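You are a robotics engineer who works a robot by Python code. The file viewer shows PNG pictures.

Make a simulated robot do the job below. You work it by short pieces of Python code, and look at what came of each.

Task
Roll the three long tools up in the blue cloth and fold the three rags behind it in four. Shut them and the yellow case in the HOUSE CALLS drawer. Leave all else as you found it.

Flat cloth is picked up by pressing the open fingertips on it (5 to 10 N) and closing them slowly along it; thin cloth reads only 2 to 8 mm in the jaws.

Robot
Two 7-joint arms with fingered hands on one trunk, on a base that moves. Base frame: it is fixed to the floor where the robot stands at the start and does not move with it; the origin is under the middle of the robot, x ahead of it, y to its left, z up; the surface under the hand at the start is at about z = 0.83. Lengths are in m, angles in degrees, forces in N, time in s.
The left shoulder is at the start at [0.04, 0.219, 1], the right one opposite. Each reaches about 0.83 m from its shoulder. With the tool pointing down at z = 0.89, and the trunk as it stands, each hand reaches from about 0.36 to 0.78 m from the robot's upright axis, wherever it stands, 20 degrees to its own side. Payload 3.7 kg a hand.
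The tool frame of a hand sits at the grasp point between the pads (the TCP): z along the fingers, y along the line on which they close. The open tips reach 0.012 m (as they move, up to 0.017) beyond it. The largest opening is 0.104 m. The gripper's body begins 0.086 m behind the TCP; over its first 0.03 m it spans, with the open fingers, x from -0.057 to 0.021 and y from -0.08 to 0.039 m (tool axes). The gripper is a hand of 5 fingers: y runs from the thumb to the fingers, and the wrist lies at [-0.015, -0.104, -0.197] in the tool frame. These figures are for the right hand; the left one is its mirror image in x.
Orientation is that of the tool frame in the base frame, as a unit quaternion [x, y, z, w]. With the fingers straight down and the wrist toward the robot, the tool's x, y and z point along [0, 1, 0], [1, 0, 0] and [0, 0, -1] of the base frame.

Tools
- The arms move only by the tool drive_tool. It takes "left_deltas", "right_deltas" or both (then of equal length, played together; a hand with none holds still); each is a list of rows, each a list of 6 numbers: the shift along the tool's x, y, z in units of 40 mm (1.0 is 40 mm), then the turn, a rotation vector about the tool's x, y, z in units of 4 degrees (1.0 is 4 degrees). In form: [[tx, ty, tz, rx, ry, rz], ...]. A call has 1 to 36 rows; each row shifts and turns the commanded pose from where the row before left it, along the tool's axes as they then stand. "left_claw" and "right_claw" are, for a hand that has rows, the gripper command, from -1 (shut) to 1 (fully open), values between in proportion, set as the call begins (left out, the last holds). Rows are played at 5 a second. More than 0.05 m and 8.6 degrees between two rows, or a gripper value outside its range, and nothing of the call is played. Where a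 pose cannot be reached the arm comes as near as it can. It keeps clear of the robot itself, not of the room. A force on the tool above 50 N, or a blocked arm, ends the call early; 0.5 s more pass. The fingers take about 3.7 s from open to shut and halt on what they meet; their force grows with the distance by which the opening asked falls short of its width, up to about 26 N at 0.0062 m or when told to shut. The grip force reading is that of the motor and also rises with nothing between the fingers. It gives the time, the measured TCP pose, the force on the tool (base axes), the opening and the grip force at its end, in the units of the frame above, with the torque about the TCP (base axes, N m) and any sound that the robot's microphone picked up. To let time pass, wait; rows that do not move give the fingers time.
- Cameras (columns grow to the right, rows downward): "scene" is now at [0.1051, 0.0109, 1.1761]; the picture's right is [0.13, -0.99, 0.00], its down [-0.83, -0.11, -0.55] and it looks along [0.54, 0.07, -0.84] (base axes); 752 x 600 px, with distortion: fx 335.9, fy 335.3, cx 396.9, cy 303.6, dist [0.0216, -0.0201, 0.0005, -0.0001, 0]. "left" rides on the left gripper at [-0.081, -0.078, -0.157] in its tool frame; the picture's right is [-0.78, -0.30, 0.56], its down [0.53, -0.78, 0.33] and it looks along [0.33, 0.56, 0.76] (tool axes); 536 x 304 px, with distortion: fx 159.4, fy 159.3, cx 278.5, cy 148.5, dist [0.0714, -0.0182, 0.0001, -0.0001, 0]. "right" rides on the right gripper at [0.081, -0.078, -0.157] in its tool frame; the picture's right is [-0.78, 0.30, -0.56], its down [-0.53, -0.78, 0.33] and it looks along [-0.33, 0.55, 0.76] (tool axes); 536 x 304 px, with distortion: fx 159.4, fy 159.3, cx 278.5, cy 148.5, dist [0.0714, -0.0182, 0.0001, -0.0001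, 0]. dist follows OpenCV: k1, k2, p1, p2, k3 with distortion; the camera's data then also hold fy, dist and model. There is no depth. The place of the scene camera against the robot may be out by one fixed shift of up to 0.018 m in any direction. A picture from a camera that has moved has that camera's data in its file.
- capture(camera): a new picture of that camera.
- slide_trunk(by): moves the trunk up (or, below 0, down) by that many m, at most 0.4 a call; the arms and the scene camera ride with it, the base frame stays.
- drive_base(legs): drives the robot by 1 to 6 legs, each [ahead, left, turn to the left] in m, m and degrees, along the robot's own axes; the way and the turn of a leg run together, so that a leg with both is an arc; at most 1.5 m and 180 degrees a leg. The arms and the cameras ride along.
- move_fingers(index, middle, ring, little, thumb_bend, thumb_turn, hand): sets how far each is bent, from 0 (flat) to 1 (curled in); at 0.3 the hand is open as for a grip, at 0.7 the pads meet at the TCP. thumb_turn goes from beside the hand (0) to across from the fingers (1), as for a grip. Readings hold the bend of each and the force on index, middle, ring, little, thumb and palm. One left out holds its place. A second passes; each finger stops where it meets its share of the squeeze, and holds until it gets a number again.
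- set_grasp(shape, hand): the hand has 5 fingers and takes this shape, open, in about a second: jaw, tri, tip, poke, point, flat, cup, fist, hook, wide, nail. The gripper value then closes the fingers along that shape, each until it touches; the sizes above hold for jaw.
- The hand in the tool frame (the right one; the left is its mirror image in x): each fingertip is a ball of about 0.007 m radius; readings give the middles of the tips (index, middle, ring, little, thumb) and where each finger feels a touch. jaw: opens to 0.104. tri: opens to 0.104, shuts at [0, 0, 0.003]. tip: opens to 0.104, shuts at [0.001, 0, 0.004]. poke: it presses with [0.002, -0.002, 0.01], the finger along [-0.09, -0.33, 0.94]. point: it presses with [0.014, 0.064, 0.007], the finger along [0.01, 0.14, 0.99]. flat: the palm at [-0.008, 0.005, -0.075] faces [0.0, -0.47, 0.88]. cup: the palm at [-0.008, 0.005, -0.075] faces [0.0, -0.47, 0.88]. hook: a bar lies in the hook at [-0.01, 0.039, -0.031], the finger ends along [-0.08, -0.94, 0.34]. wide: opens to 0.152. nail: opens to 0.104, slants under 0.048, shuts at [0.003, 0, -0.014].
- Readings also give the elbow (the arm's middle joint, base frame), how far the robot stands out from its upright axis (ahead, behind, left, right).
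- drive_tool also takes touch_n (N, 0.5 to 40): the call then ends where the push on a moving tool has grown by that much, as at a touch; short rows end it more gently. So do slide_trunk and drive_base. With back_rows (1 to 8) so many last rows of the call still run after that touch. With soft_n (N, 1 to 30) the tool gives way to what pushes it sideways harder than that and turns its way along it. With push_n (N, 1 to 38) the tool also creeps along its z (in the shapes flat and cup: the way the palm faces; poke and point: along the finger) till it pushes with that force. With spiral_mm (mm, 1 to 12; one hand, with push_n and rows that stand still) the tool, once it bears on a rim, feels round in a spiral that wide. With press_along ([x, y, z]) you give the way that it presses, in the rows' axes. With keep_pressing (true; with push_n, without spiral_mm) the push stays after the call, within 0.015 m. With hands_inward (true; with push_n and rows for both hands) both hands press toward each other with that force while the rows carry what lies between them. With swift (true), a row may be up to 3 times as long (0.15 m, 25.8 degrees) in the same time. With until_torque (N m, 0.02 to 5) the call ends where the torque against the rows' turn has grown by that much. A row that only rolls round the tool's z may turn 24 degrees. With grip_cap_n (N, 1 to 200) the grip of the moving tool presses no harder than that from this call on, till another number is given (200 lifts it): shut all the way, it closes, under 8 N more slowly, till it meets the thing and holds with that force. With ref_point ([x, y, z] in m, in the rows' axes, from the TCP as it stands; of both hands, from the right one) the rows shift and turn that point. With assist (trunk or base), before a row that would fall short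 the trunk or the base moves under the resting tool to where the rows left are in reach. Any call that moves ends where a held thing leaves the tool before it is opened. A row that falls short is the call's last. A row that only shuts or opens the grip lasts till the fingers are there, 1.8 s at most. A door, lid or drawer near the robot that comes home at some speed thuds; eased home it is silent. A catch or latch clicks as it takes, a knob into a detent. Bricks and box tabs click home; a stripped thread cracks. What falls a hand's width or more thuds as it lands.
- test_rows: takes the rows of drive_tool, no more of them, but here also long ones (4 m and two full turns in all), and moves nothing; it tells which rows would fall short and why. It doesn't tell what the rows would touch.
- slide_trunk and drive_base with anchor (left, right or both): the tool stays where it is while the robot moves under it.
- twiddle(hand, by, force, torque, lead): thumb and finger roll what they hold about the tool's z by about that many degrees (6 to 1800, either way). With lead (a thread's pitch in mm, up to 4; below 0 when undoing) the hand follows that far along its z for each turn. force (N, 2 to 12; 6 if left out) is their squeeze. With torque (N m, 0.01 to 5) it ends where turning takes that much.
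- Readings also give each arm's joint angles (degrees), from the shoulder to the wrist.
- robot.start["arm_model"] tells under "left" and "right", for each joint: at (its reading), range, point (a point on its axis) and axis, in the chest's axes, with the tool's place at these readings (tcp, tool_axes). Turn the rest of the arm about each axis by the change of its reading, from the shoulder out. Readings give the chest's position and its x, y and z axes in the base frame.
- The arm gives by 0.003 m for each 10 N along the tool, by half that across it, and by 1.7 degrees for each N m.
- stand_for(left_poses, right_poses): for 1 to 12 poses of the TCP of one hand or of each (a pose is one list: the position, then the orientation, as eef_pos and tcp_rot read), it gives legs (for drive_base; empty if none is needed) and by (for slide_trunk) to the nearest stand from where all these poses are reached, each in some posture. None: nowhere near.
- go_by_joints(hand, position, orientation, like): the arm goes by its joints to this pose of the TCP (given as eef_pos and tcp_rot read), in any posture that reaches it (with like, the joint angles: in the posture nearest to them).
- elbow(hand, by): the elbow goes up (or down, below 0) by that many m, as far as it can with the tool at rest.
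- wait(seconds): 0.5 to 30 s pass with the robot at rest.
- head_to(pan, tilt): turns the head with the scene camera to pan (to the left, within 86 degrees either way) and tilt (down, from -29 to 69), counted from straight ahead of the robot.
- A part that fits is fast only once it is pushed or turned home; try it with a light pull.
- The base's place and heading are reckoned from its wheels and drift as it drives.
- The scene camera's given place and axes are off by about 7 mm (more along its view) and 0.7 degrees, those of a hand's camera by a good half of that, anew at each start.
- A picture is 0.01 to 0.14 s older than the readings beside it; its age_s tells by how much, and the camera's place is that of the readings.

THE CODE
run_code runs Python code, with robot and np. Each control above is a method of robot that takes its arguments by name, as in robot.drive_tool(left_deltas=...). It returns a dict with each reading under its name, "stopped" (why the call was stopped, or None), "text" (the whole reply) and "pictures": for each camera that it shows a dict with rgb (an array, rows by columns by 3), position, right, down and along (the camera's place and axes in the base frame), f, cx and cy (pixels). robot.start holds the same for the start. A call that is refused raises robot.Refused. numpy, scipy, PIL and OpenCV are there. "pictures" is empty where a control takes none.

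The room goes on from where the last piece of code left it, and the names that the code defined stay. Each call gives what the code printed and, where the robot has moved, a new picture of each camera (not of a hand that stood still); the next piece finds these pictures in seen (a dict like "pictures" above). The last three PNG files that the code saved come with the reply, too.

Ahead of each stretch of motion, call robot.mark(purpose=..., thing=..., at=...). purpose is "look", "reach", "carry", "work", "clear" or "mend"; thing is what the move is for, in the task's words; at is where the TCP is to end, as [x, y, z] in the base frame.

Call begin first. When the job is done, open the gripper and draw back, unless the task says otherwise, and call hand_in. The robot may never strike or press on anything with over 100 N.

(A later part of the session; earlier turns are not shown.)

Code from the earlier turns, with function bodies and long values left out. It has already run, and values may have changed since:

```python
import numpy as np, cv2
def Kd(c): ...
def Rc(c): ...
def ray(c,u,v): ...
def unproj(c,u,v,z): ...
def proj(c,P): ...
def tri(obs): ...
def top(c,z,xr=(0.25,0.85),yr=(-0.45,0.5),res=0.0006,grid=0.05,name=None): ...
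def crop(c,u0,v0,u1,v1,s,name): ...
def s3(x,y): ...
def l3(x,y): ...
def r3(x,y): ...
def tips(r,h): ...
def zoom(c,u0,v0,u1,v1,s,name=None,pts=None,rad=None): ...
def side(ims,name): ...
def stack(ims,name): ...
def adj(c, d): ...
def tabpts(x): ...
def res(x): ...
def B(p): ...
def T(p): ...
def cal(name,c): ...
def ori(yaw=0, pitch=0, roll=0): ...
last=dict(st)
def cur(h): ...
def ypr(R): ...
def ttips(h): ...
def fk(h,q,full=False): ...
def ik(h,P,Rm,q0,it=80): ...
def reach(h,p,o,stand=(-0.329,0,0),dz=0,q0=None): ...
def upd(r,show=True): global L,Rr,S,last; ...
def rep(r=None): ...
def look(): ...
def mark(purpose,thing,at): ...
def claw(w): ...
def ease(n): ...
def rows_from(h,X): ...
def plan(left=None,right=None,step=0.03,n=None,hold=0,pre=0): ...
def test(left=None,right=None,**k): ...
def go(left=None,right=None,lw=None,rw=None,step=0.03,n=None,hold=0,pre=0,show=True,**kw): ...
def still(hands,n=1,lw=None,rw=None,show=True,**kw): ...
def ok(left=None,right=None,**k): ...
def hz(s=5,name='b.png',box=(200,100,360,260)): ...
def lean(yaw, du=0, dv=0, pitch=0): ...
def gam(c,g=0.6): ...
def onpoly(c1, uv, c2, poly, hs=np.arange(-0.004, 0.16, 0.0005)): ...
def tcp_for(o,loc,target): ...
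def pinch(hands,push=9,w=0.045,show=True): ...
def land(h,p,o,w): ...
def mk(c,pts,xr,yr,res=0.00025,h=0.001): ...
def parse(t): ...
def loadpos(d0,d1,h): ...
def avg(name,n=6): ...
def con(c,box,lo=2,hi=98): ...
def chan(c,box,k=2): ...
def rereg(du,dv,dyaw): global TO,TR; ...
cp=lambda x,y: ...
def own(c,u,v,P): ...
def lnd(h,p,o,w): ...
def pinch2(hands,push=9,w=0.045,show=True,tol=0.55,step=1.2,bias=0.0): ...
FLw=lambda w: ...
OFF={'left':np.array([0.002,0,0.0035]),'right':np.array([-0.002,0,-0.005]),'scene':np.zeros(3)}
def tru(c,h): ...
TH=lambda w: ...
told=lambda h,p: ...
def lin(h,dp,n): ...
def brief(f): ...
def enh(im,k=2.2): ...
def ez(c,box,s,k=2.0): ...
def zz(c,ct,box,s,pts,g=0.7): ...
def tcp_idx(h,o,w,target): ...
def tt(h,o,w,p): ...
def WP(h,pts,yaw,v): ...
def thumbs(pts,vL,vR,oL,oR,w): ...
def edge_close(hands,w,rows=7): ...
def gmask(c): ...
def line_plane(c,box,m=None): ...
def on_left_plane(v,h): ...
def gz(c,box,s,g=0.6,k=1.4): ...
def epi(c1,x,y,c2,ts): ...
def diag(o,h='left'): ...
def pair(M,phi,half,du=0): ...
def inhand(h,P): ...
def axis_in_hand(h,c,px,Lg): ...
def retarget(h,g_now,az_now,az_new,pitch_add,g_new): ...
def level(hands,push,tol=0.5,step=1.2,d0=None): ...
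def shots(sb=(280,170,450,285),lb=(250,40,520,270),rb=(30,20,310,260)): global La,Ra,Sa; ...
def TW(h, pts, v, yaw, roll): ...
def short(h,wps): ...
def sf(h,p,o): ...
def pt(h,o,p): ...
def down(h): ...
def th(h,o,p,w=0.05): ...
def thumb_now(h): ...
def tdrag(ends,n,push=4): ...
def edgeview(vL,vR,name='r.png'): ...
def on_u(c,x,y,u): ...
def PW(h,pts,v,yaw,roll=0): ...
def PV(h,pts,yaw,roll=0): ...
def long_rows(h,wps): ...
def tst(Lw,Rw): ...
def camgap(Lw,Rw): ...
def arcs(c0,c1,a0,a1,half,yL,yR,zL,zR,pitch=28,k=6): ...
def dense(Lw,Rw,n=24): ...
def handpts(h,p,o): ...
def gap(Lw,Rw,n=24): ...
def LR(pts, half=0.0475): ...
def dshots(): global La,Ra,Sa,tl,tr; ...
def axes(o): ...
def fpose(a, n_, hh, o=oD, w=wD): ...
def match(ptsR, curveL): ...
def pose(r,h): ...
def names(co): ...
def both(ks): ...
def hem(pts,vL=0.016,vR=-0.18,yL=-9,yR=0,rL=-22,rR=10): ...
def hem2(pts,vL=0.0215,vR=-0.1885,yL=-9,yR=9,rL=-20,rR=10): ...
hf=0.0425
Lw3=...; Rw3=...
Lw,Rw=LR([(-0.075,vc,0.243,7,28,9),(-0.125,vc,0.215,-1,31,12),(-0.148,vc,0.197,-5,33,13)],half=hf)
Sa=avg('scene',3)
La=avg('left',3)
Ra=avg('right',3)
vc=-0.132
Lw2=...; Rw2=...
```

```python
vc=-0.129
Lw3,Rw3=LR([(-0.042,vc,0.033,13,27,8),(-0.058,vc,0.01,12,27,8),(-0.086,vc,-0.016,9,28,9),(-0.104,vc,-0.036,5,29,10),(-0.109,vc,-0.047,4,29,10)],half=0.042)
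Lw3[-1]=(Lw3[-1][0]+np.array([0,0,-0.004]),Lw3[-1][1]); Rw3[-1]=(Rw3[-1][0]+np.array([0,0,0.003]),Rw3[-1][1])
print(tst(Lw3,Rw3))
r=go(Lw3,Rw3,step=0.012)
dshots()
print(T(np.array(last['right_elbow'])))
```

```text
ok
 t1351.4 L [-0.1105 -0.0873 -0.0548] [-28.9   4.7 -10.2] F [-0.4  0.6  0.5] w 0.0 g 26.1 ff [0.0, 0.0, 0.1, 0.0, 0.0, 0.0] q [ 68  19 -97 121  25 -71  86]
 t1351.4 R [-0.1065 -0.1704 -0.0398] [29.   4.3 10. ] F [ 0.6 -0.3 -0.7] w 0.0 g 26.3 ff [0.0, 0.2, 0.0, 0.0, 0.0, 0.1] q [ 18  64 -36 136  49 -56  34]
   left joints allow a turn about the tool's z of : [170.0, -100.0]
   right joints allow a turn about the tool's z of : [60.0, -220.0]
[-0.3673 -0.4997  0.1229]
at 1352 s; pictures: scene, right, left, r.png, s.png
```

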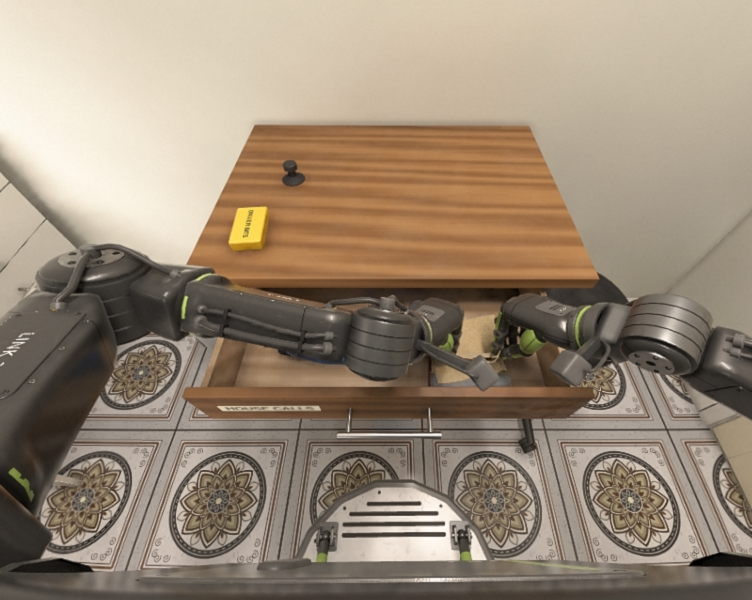

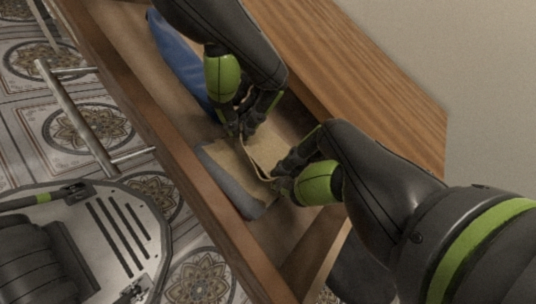

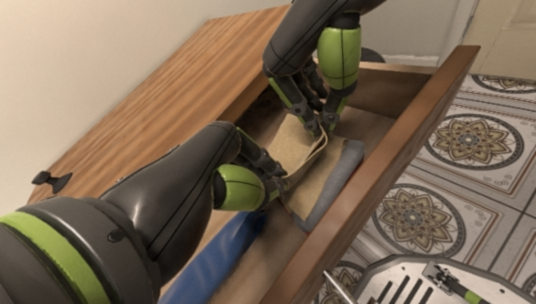

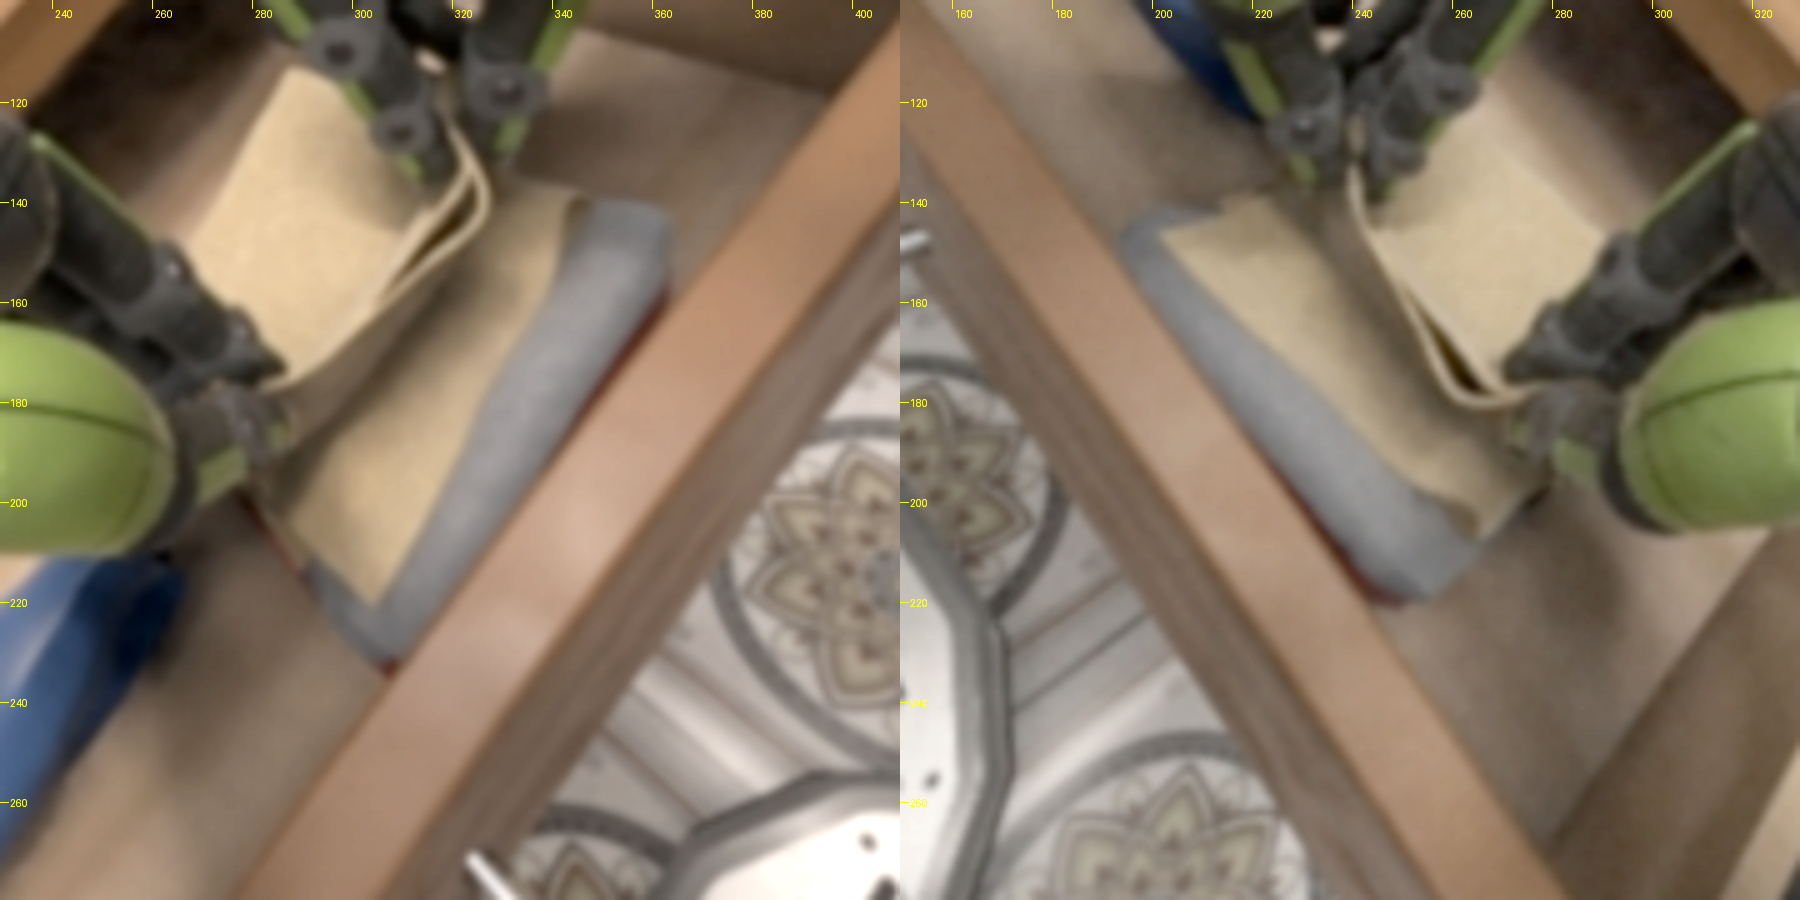

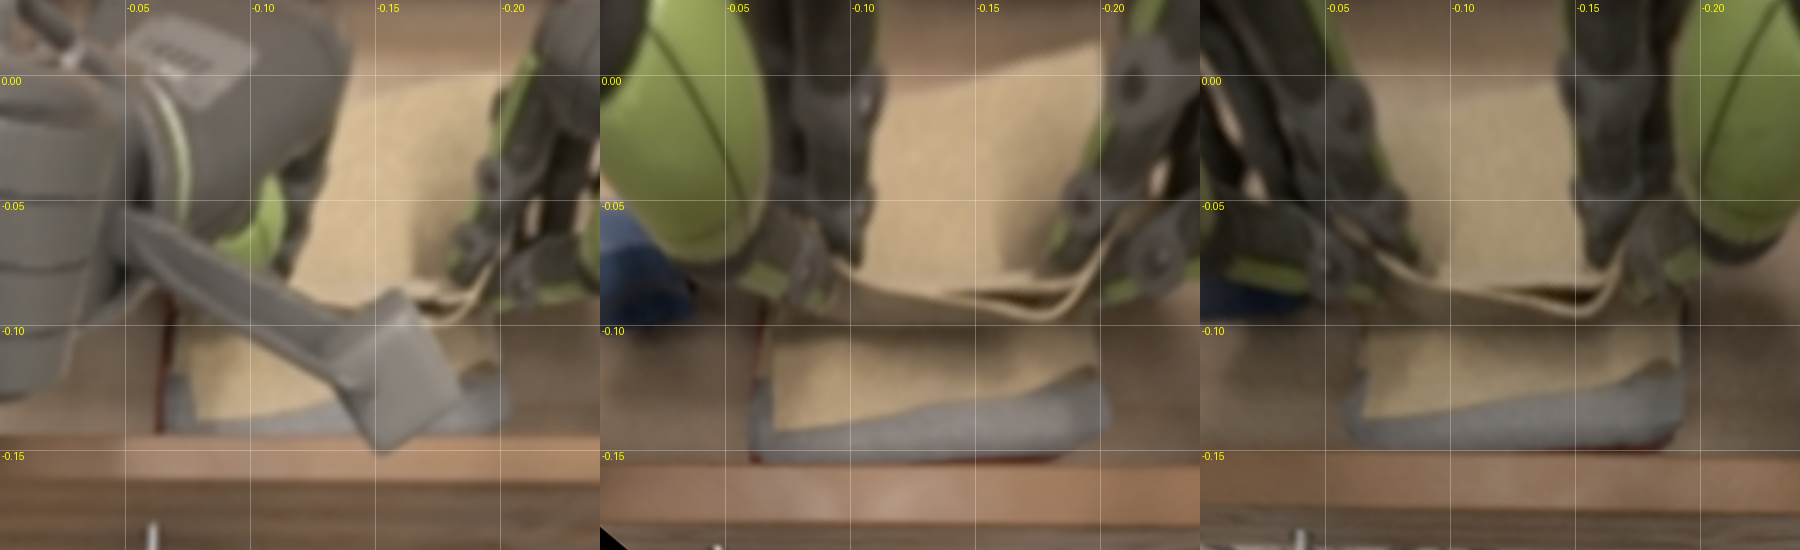

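```python
pL,_=cur('left'); pR,_=cur('right')
mark('clear','beige rag',(-0.1,-0.07,0.05))
Lw=[(pL+np.array([-0.005,0,0.0]),(-29,4,-10))]; Rw=[(pR+np.array([-0.005,0,0.0]),(29,4,10))]
r=go(Lw,Rw,n=1,show=False)
r=still(['left','right'],n=5,lw=0.028,rw=0.028,show=False)
pL,_=cur('left'); pR,_=cur('right')
Lw=[(pL+np.array([-0.004,0.002,0.028]),(-29,4,-10)),(pL+np.array([0.002,0.02,0.085]),(-24,5,-7)),(np.array([-0.03,0.08,0.095]),(-10,4,-3)),(np.array([0.09,0.24,0.11]),(4,0,0))]
Rw=[(pR+np.array([-0.004,-0.002,0.028]),(29,4,10)),(pR+np.array([0.0,-0.008,0.075]),(28,5,8)),(np.array([-0.095,-0.19,0.065]),(27,7,6)),(np.array([-0.085,-0.2,0.075]),(26,8,5))]
g_=gap(Lw,Rw).min(); s_=tst(Lw,Rw); print(g_,s_)
if s_=='ok' and g_>0.01:
    r=go(Lw,Rw,step=0.025)
Sa=avg('scene',6); La=avg('left',4); Ra=avg('right',4); Lt=tru(La,'left'); Rt=tru(Ra,'right')
side([gz(Sa,(400,290,540,410),7,g=0.8,k=1.3),gz(Ra,(90,120,270,300),4,g=0.7,k=1.3)],'s.png')
```

```text
0.025 ok
 t1359.1 L [0.0892 0.2403 0.1101] [ 4.1 -0.1  0.2] F [-0.4  1.1  0.4] w 0.0294 g 0.1 ff [0.0, 0.0, 0.0, 0.1, 0.1, 0.1] q [ 88  52 -77 103  61 -79  55]
 t1359.1 R [-0.0854 -0.1995  0.0748] [25.8  7.7  4.8] F [ 0.  -0.7 -0.6] w 0.0284 g 0.0 ff [0.0, 0.0, 0.0, 0.1, 0.0, 0.0] q [ 32  70 -27 140  63 -68  36]
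   left joints allow a turn about the tool's z of : [130.0, -140.0]
   right joints allow a turn about the tool's z of : [10.0, -220.0]
at 1359 s; pictures: scene, right, left, s.png
```

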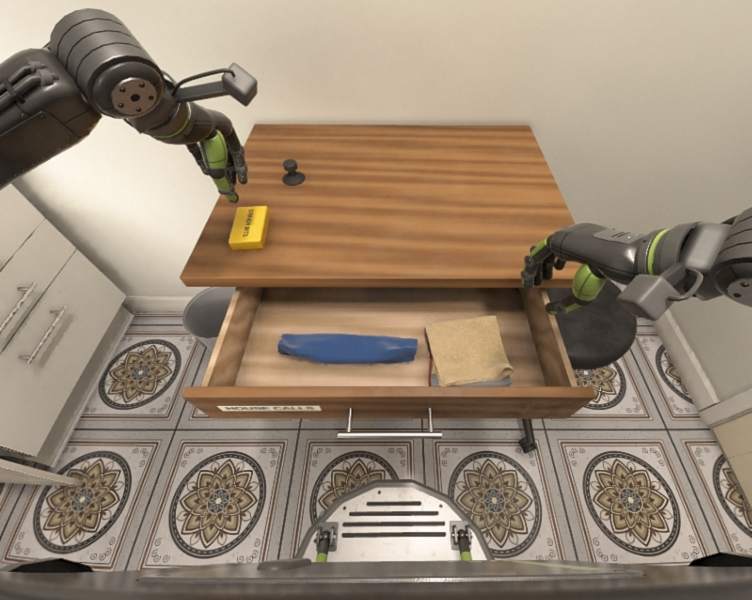

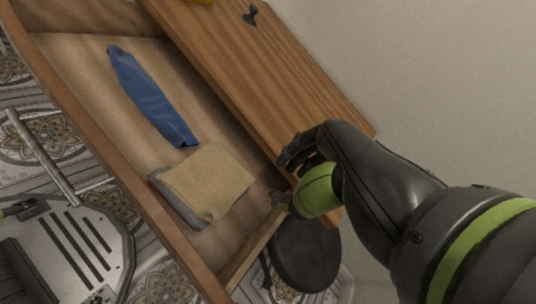

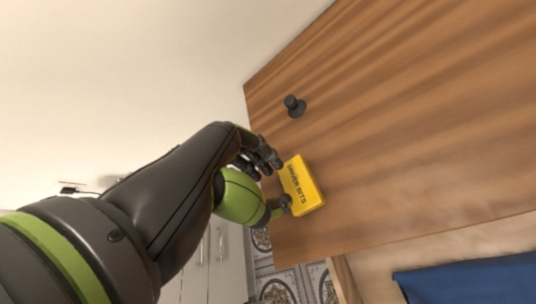

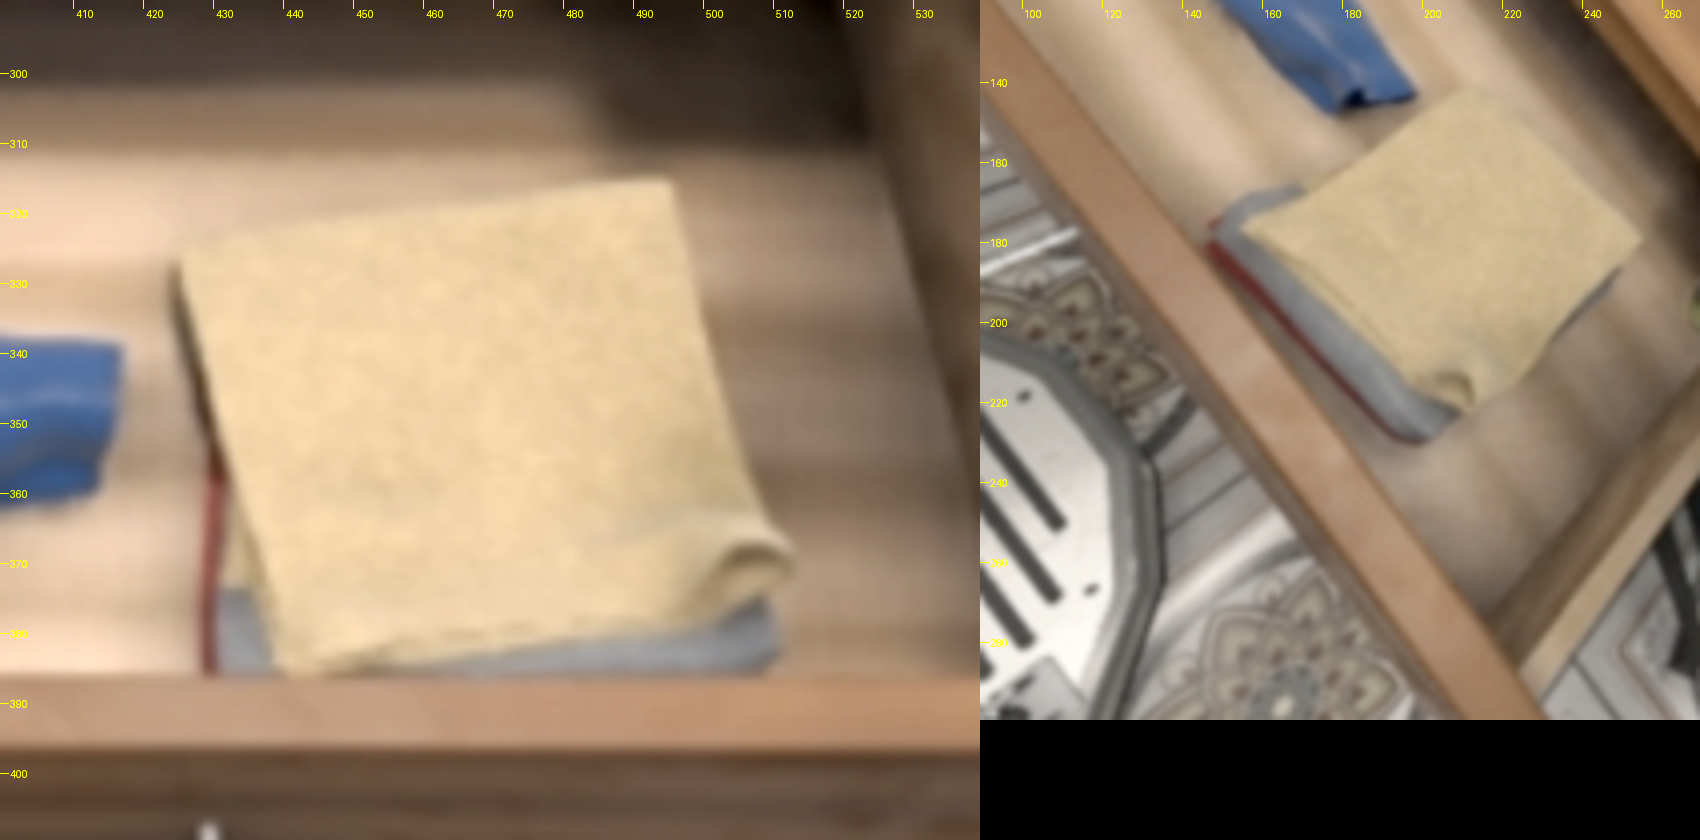

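```python
Ra=avg('right',8); Rt=tru(Ra,'right')
side([ez(Sa,(480,350,525,395),18,k=2.0),ez(Ra,(185,192,230,237),18,k=2.0)],'s.png')
print('far right',tri([(Sa,495,315.5),(Rt,254.5,179.5)]))
print('far left',tri([(Sa,425.5,324),(Rt,211,141)]))
print('near left',tri([(Sa,440,386),(Rt,155,177)]))
a=top(Sa,0.03,(0.03,0.19),(0.19,0.32),res=0.00025,grid=0.01)
b=top(Lt,0.03,(0.03,0.19),(0.19,0.32),res=0.00025,grid=0.01)
side([a,b],'r.png')
a=top(Rt,-0.105,(-0.2,-0.02),(-0.08,0.28),res=0.0004,grid=0.02)
b=top(Sa,-0.105,(-0.2,-0.02),(-0.08,0.28),res=0.0004,grid=0.02)
side([a,b],'t.png')
```

```text
far right (array([-0.0318, -0.1832, -0.0643]), [0.0009, 0.0009])
far left (array([-0.0373, -0.0618, -0.0862]), [0.0021, 0.0021])
near left (array([-0.1519, -0.078 , -0.0863]), [0.0005, 0.0005])
at 1359 s; pictures: s.png, r.png, t.png
```

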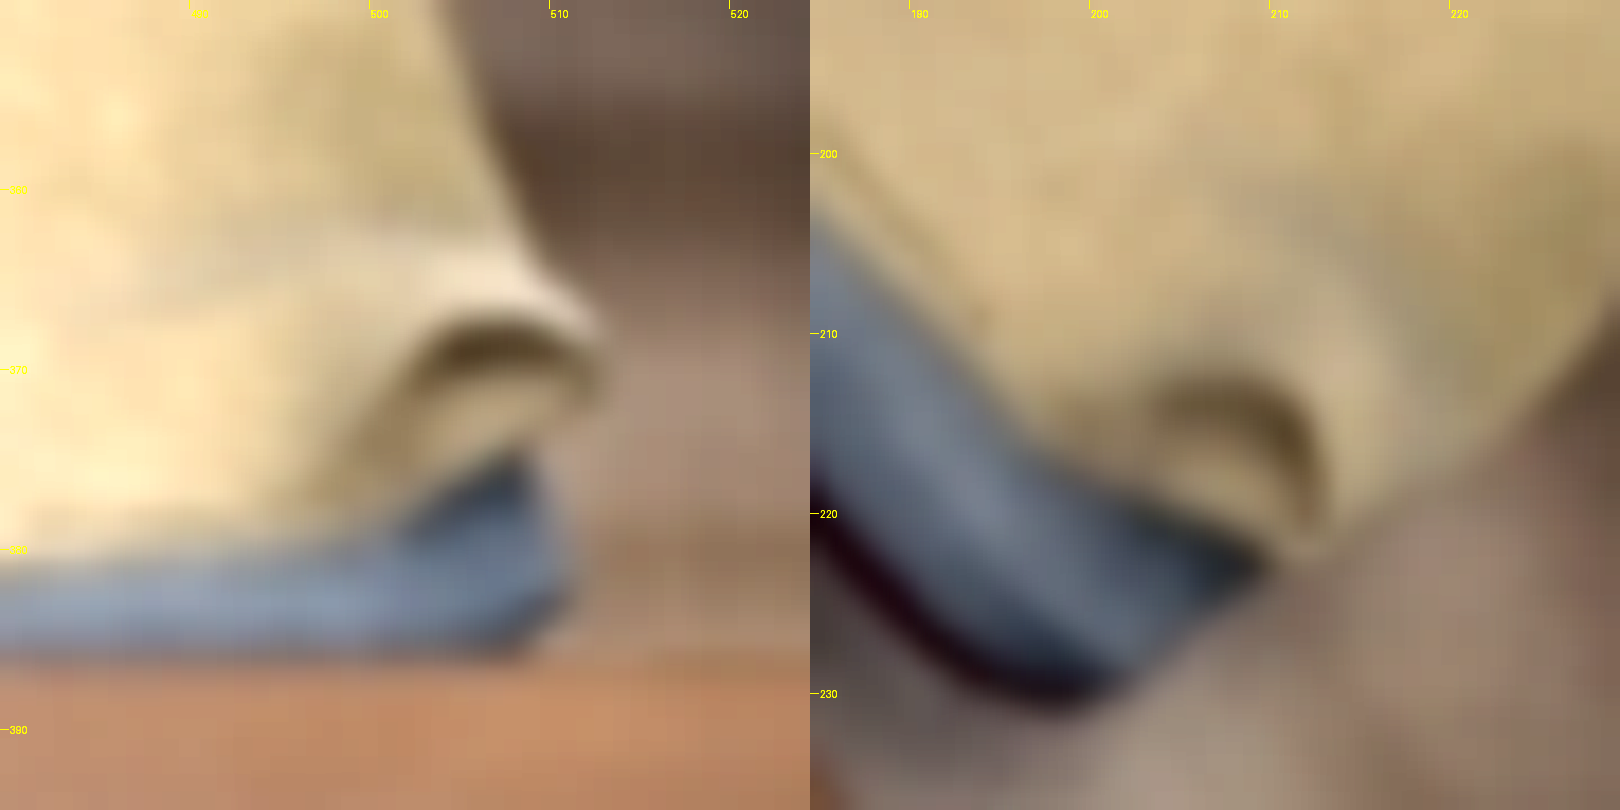

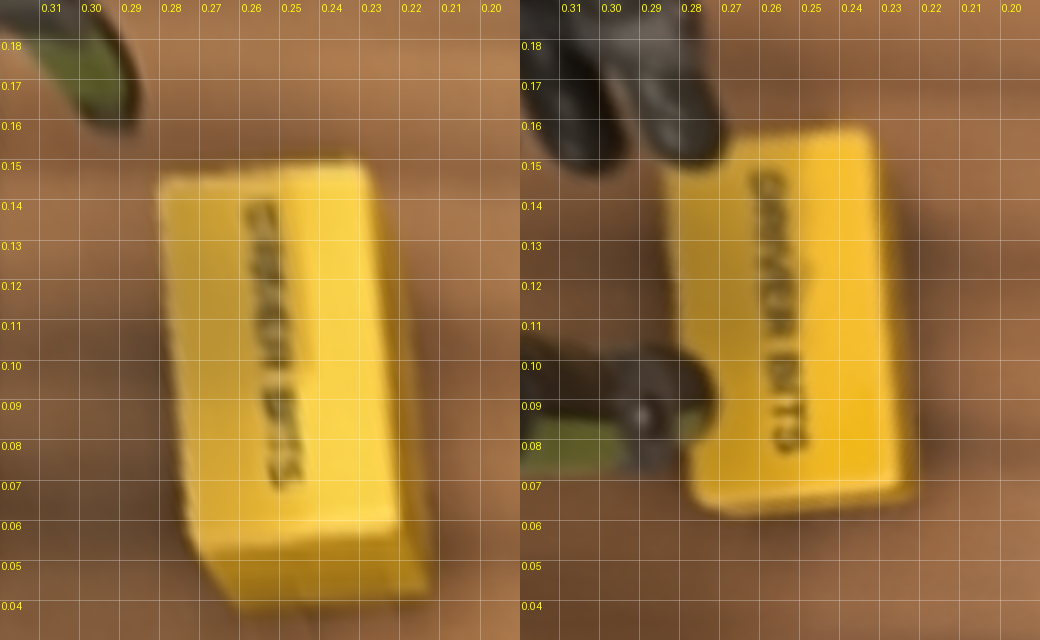

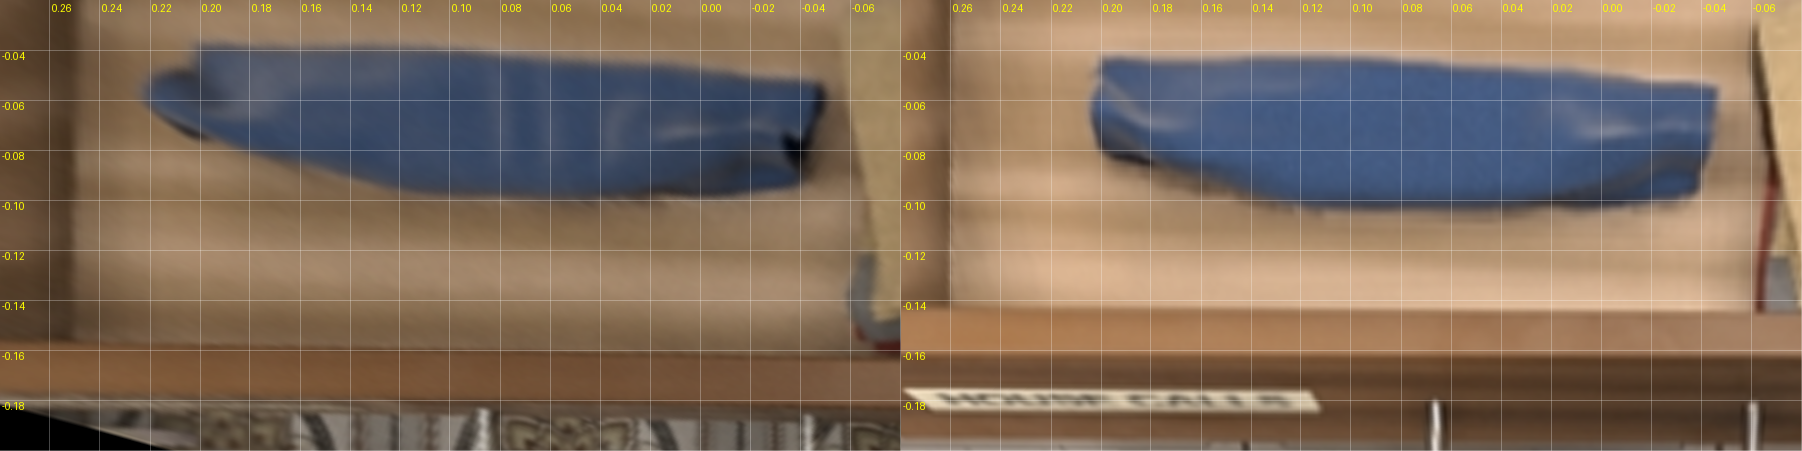

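```python
print('loop top',tri([(Sa,508,366.5),(Rt,210,211.5)]))
def pix(c,u,v,z): return tuple(np.array(proj(c,np.array([u,v,z]))).ravel())
for nm,s_,l_ in [('far right',(0.150,0.2275),(0.158,0.2325)),('near right',(0.057,0.22),(0.068,0.225)),('near left',(0.052,0.272),(0.0635,0.277))]:
    print(nm,tri([(Sa,*pix(Sa,*s_,0.03)),(Lt,*pix(Lt,*l_,0.03))]))
print('bottom near right',unproj(Sa,*pix(Sa,0.041,0.2125,0.03),0.0),unproj(Lt,*pix(Lt,0.065,0.221,0.03),0.0))
for v in (0.2,0.1,0.0):
    print('panel inner top',v,unproj(Sa,*pix(Sa,-0.1435,v,-0.105),-0.03),unproj(Rt,*pix(Rt,-0.158-(0.2-v)*0.015,v,-0.105),-0.03))
```

```text
loop top (array([-0.1384, -0.1765, -0.0391]), [0.0019, 0.0019])
far right (array([0.1651, 0.2355, 0.0179]), [0.0012, 0.0012])
near right (array([0.0708, 0.2283, 0.0166]), [0.0009, 0.0009])
near left (array([0.0659, 0.2825, 0.0167]), [0.0013, 0.0013])
bottom near right [0.0707 0.2284 0.    ] [0.0704 0.2298 0.    ]
panel inner top 0.2 [-0.1734  0.1719 -0.03  ] [-0.1693  0.1125 -0.03  ]
panel inner top 0.1 [-0.1734  0.0859 -0.03  ] [-0.1704  0.0356 -0.03  ]
panel inner top 0.0 [-0.1734 -0.0002 -0.03  ] [-0.1716 -0.0414 -0.03  ]
at 1359 s; pictures: none, as the robot has not moved
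```

```python
mark('reach','yellow case',(0.113,0.254,0.01))
oC=(4.5,0,0); cC=np.array([0.1153,0.259,0.0])
def cpose(c,yaw,h_):   # TCP 5 mm toward the index side of the case's middle
    a_=np.radians(yaw); x_=np.array([-np.sin(a_),np.cos(a_),0])
    p=np.array([c[0],c[1],h_])-0.005*x_
    return (told('left',p),(yaw,0,0))
way=[cpose(cC,4.5,0.06),cpose(cC,4.5,0.012)]
carry=[cpose(cC,4.5,0.05),cpose((0.06,0.235),-20,0.085),cpose((-0.06,0.18),-62,0.07),cpose((-0.133,0.152),-88,0.02),cpose((-0.138,0.15),-90,-0.03),cpose((-0.138,0.15),-90,-0.1)]
print(short('left',way)); print(short('left',way+carry))
r=robot.set_grasp(shape='wide',hand='left'); upd(r)
print(last['left_fingertips'],last['left_width'])
```

```text
ok
ok
 t1360.0 L [0.0892 0.2394 0.1112] [ 4.  -0.1  0.2] F [0.  1.  0.3] w 0.1463 g 0.0 ff [0.1, 0.0, 0.0, 0.0, 0.0, 0.0] q [ 88  52 -77 103  61 -79  55]
 t1360.0 R [-0.0856 -0.1992  0.075 ] [25.9  7.8  4.9] F [ 0.2 -0.9 -0.5] w 0.0284 g 0.0 ff [0.0, 0.0, 0.0, 0.0, 0.0, 0.0] q [ 33  70 -27 140  63 -68  37]
[[-0.0061, 0.0814, -0.0127], [0.0108, 0.0768, -0.0097], [0.027, 0.0807, -0.0148], [0.0459, 0.072, -0.0309], [0.0018, -0.0817, -0.0136]] 0.1463
at 1360 s; pictures: scene, left
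```

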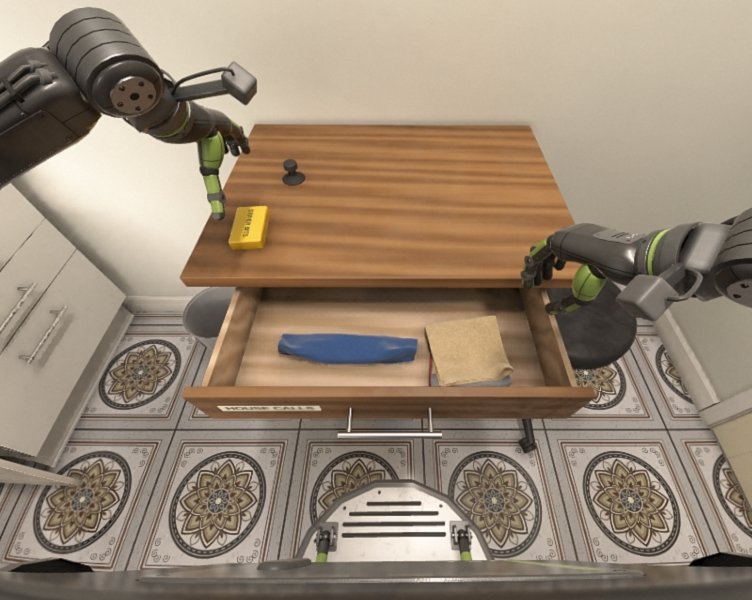

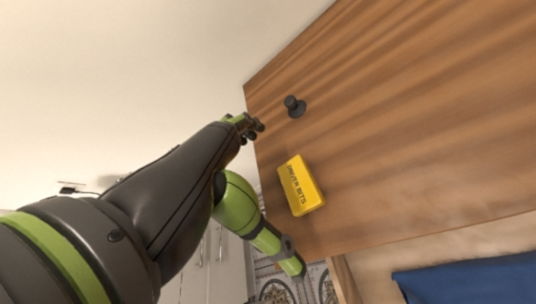

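```python
kW=0.104/0.152
r=go([cpose(cC,4.5,0.06),cpose(cC,4.5,0.024)],None,lw=0.112*kW,step=0.015,hold=1)
print(last['left_fingertips']); print(ttips('left')+OFF['left'])
La=avg('left',4); Lt=tru(La,'left'); Sa=avg('scene',4)
a=top(Lt,0.018,(0.02,0.21),(0.19,0.33),res=0.00025,grid=0.01)
b=gz(La,(220,90,380,280),4,g=0.8,k=1.2)
side([a,b],'s.png')
```

```text
t1363.2 L [0.114  0.2533 0.0202] [ 4.4 -0.2  0.2] F [-0.5  1.   0.3] w 0.111 g 0.0 ff [0.0, 0.1, 0.0, 0.0, 0.0, 0.0] q [ 78  51 -81  96  53 -68  55]
 t1363.2 R [-0.0856 -0.1993  0.0749] [25.9  7.8  4.9] F [ 0.2 -0.8 -0.5] w 0.0284 g 0.1 ff [0.0, 0.0, 0.0, 0.0, 0.0, 0.0] q [ 32  70 -27 140  63 -67  37]
   left joints allow a turn about the tool's z of : [120.0, -130.0]
[[-0.0067, 0.0626, 0.0009], [0.011, 0.0631, 0.002], [0.0268, 0.0645, -0.0019], [0.043, 0.0606, -0.0221], [0.0002, -0.063, -0.0003]]
[[0.1789 0.2514 0.0226]
 [0.178  0.2691 0.0216]
 [0.1782 0.285  0.0255]
 [0.1731 0.3008 0.0458]
 [0.0531 0.2486 0.0242]]
at 1363 s; pictures: scene, left, s.png
```

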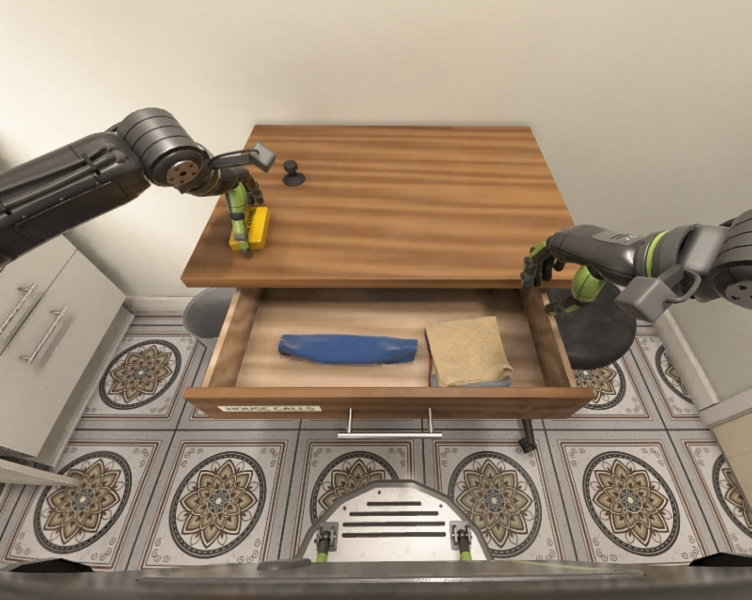

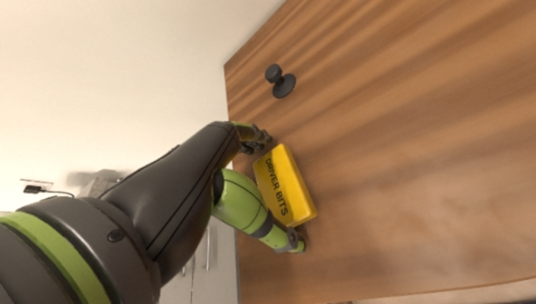

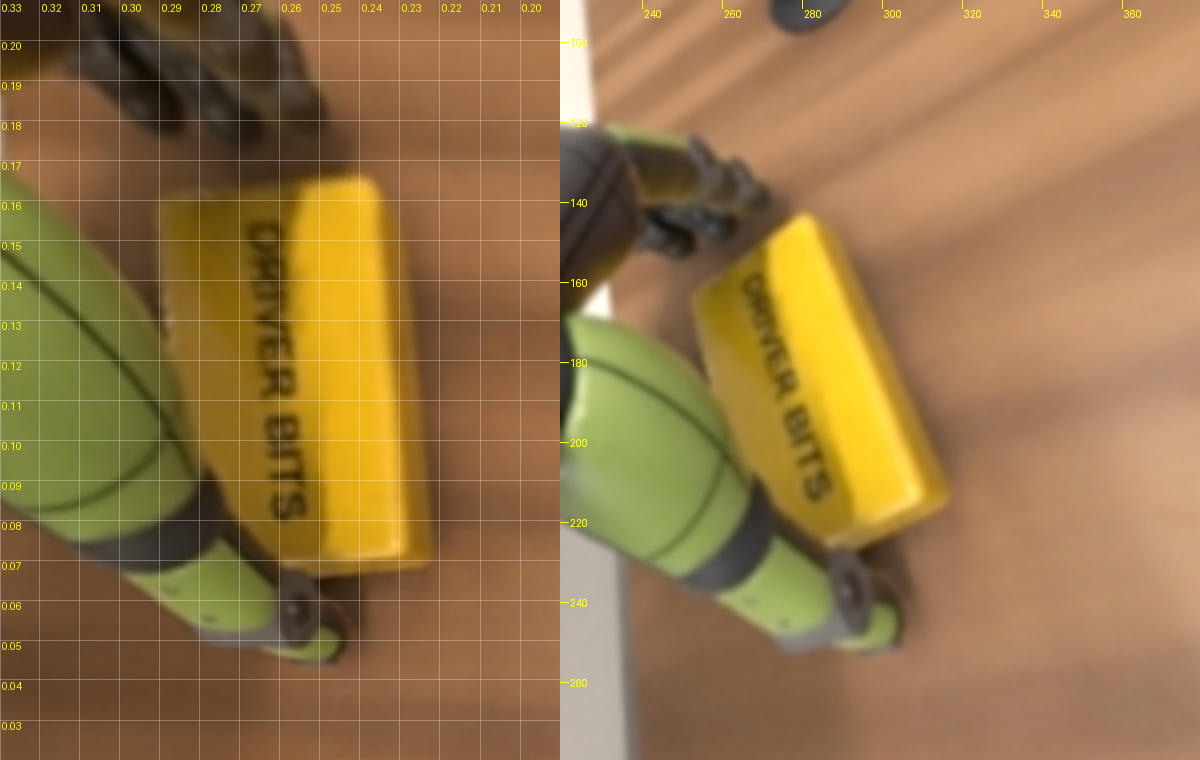

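```python
r=go([cpose(cC+np.array([0.0005,0.001,0]),4.5,0.0135)],None,step=0.008,show=False)
r=still(['left'],n=5,lw=0.086*kW,grip_cap_n=14)
print(last['left_touch'])
La=avg('left',4)
gz(La,(220,90,380,280),4,g=0.8,k=1.2).save('s.png')
```

```text
t1365.6 L [0.114  0.2554 0.0106] [ 4.4  0.1 -0.2] F [-0.3  1.2  2.7] w 0.095 g 14.0 ff [9.6, 2.7, 2.3, 0.0, 15.3, 0.0] q [ 77  51 -82  96  52 -66  56]
 t1365.6 R [-0.0856 -0.1994  0.0749] [25.9  7.8  4.9] F [ 0.2 -0.9 -0.5] w 0.0284 g 0.1 ff [0.1, 0.1, 0.0, 0.0, 0.0, 0.0] q [ 32  70 -27 140  63 -67  36]
   left_mean force : [-0.38, 1.15, 1.6]
   left_touch : [[-0.0062, 0.0489, -0.0058], [0.0112, 0.0485, 0.0034], [0.0282, 0.0476, -0.0005], None, [-0.0018, -0.0456, -0.0066]]
   right_mean force : [0.05, -0.84, -0.44]
   left joints allow a turn about the tool's z of : [120.0, -130.0]
[[-0.0062, 0.0489, -0.0058], [0.0112, 0.0485, 0.0034], [0.0282, 0.0476, -0.0005], None, [-0.0018, -0.0456, -0.0066]]
at 1366 s; pictures: scene, left, s.png
```

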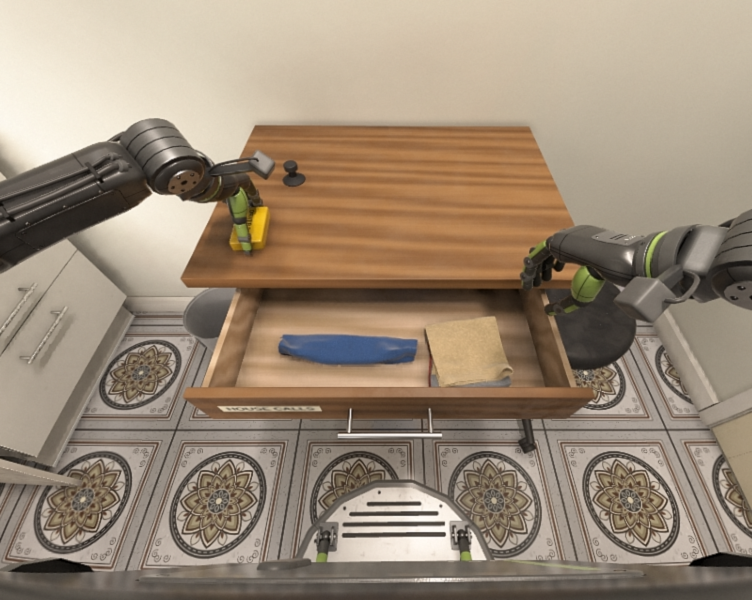

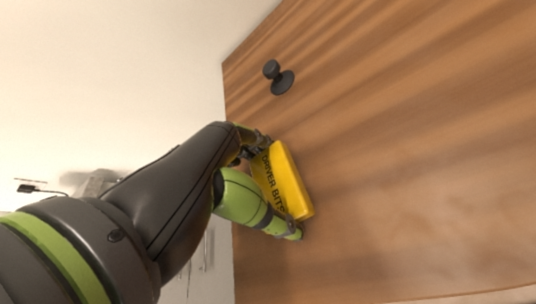

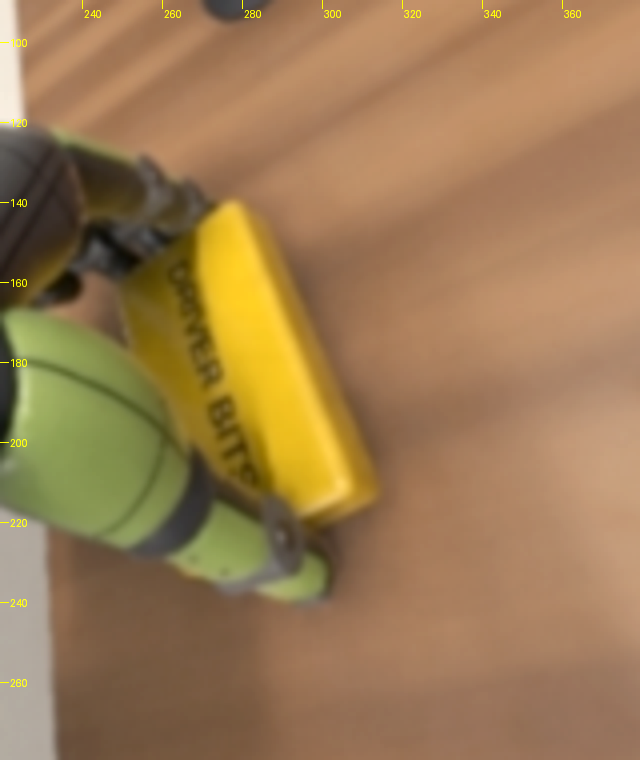

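```python
mark('carry','yellow case',(-0.143,0.15,-0.1))
r=go([cpose(cC,4.5,0.03),cpose(cC+np.array([-0.004,-0.001,0]),3,0.05)],None,step=0.01)
print(r['stopped'],last['left_touch'])
La=avg('left',4); Sa=avg('scene',4)
side([gz(La,(220,90,380,280),4,g=0.8,k=1.2),gz(Sa,(190,150,310,280),6,g=0.8,k=1.2)],'s.png')
```

```text
t1367.2 L [0.1096 0.2532 0.0461] [ 3.1 -0.2  0.3] F [-0.3  1.4 -1. ] w 0.0961 g 14.2 ff [8.7, 2.9, 2.3, 0.0, 13.9, 0.0] q [ 81  52 -80  98  56 -70  53]
 t1367.2 R [-0.0852 -0.1992  0.0746] [25.9  7.7  4.9] F [ 0.4 -0.7 -0.5] w 0.0284 g 0.0 ff [0.0, 0.0, 0.0, 0.0, 0.0, 0.0] q [ 32  70 -27 140  63 -67  36]
   left_touch : [[-0.0071, 0.0488, -0.0045], [0.0111, 0.0479, 0.0038], [0.0272, 0.0479, -0.0002], None, [-0.0001, -0.0454, -0.0058]]
   left joints allow a turn about the tool's z of : [120.0, -130.0]
None [[-0.0071, 0.0488, -0.0045], [0.0111, 0.0479, 0.0038], [0.0272, 0.0479, -0.0002], None, [-0.0001, -0.0454, -0.0058]]
at 1367 s; pictures: scene, left, s.png
```

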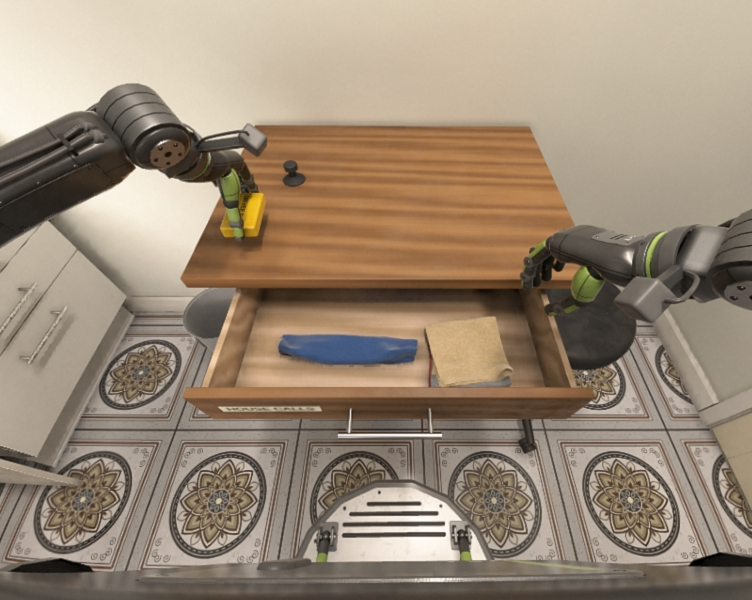

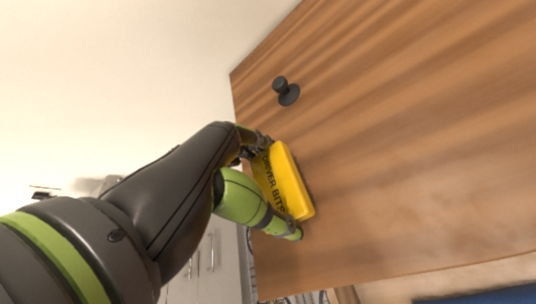

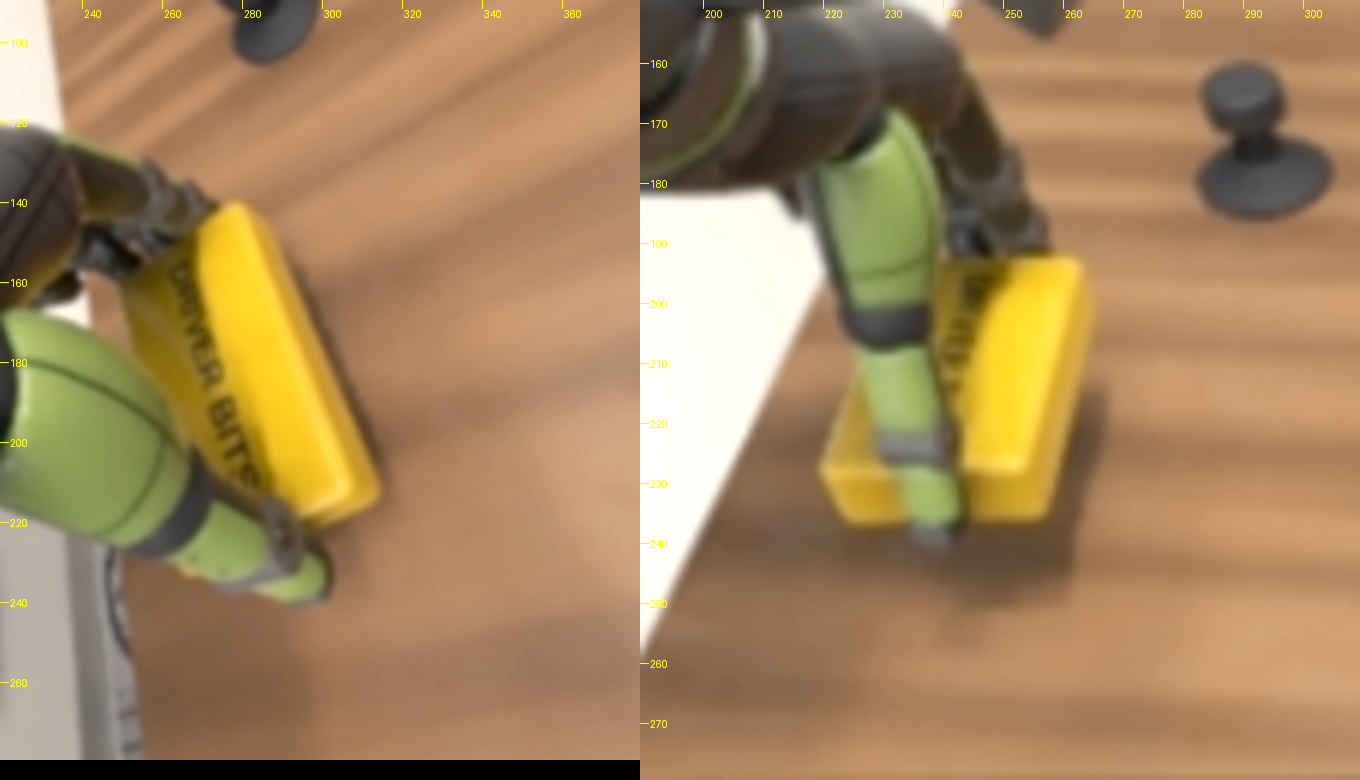

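```python
carry=[cpose((0.06,0.235),-20,0.06),cpose((-0.05,0.185),-60,0.055),cpose((-0.122,0.155),-86,0.025),cpose((-0.135,0.15),-90,-0.015),cpose((-0.136,0.15),-90,-0.05)]
print(short('left',carry))
r=go(carry,None,step=0.022)
print(r['stopped'],last['left_touch'],T(np.array(last['left_elbow'])))
La=avg('left',4); Sa=avg('scene',4); Ra=avg('right',4); Lt=tru(La,'left'); Rt=tru(Ra,'right')
side([gz(La,(200,80,400,290),3,g=0.8,k=1.2),gz(Sa,(220,290,380,420),4,g=0.8,k=1.2),gz(Ra,(40,0,180,130),4,g=0.8,k=1.2)],'s.png')
```

```text
ok
 t1372.2 L [-0.1425  0.1483 -0.0544] [-89.8   0.3   0.3] F [-0.4  1.1 -0.9] w 0.0964 g 14.0 ff [8.6, 2.7, 1.9, 0.0, 13.3, 0.0] q [ 65  65 -86 124  93 -50 -38]
 t1372.2 R [-0.0855 -0.1993  0.0748] [25.9  7.8  4.9] F [ 0.  -0.8 -0.5] w 0.0284 g 0.0 ff [0.0, 0.1, 0.0, 0.0, 0.1, 0.1] q [ 32  70 -27 140  63 -68  36]
   left_touch : [[-0.0083, 0.0492, -0.0051], [0.0119, 0.0484, 0.0036], [0.0281, 0.0483, 0.001], None, [-0.0009, -0.0468, -0.0061]]
   left joints allow a turn about the tool's z of : [180.0, -60.0]
None [[-0.0083, 0.0492, -0.0051], [0.0119, 0.0484, 0.0036], [0.0281, 0.0483, 0.001], None, [-0.0009, -0.0468, -0.0061]] [-0.2853  0.498   0.1942]
at 1372 s; pictures: scene, left, s.png
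```

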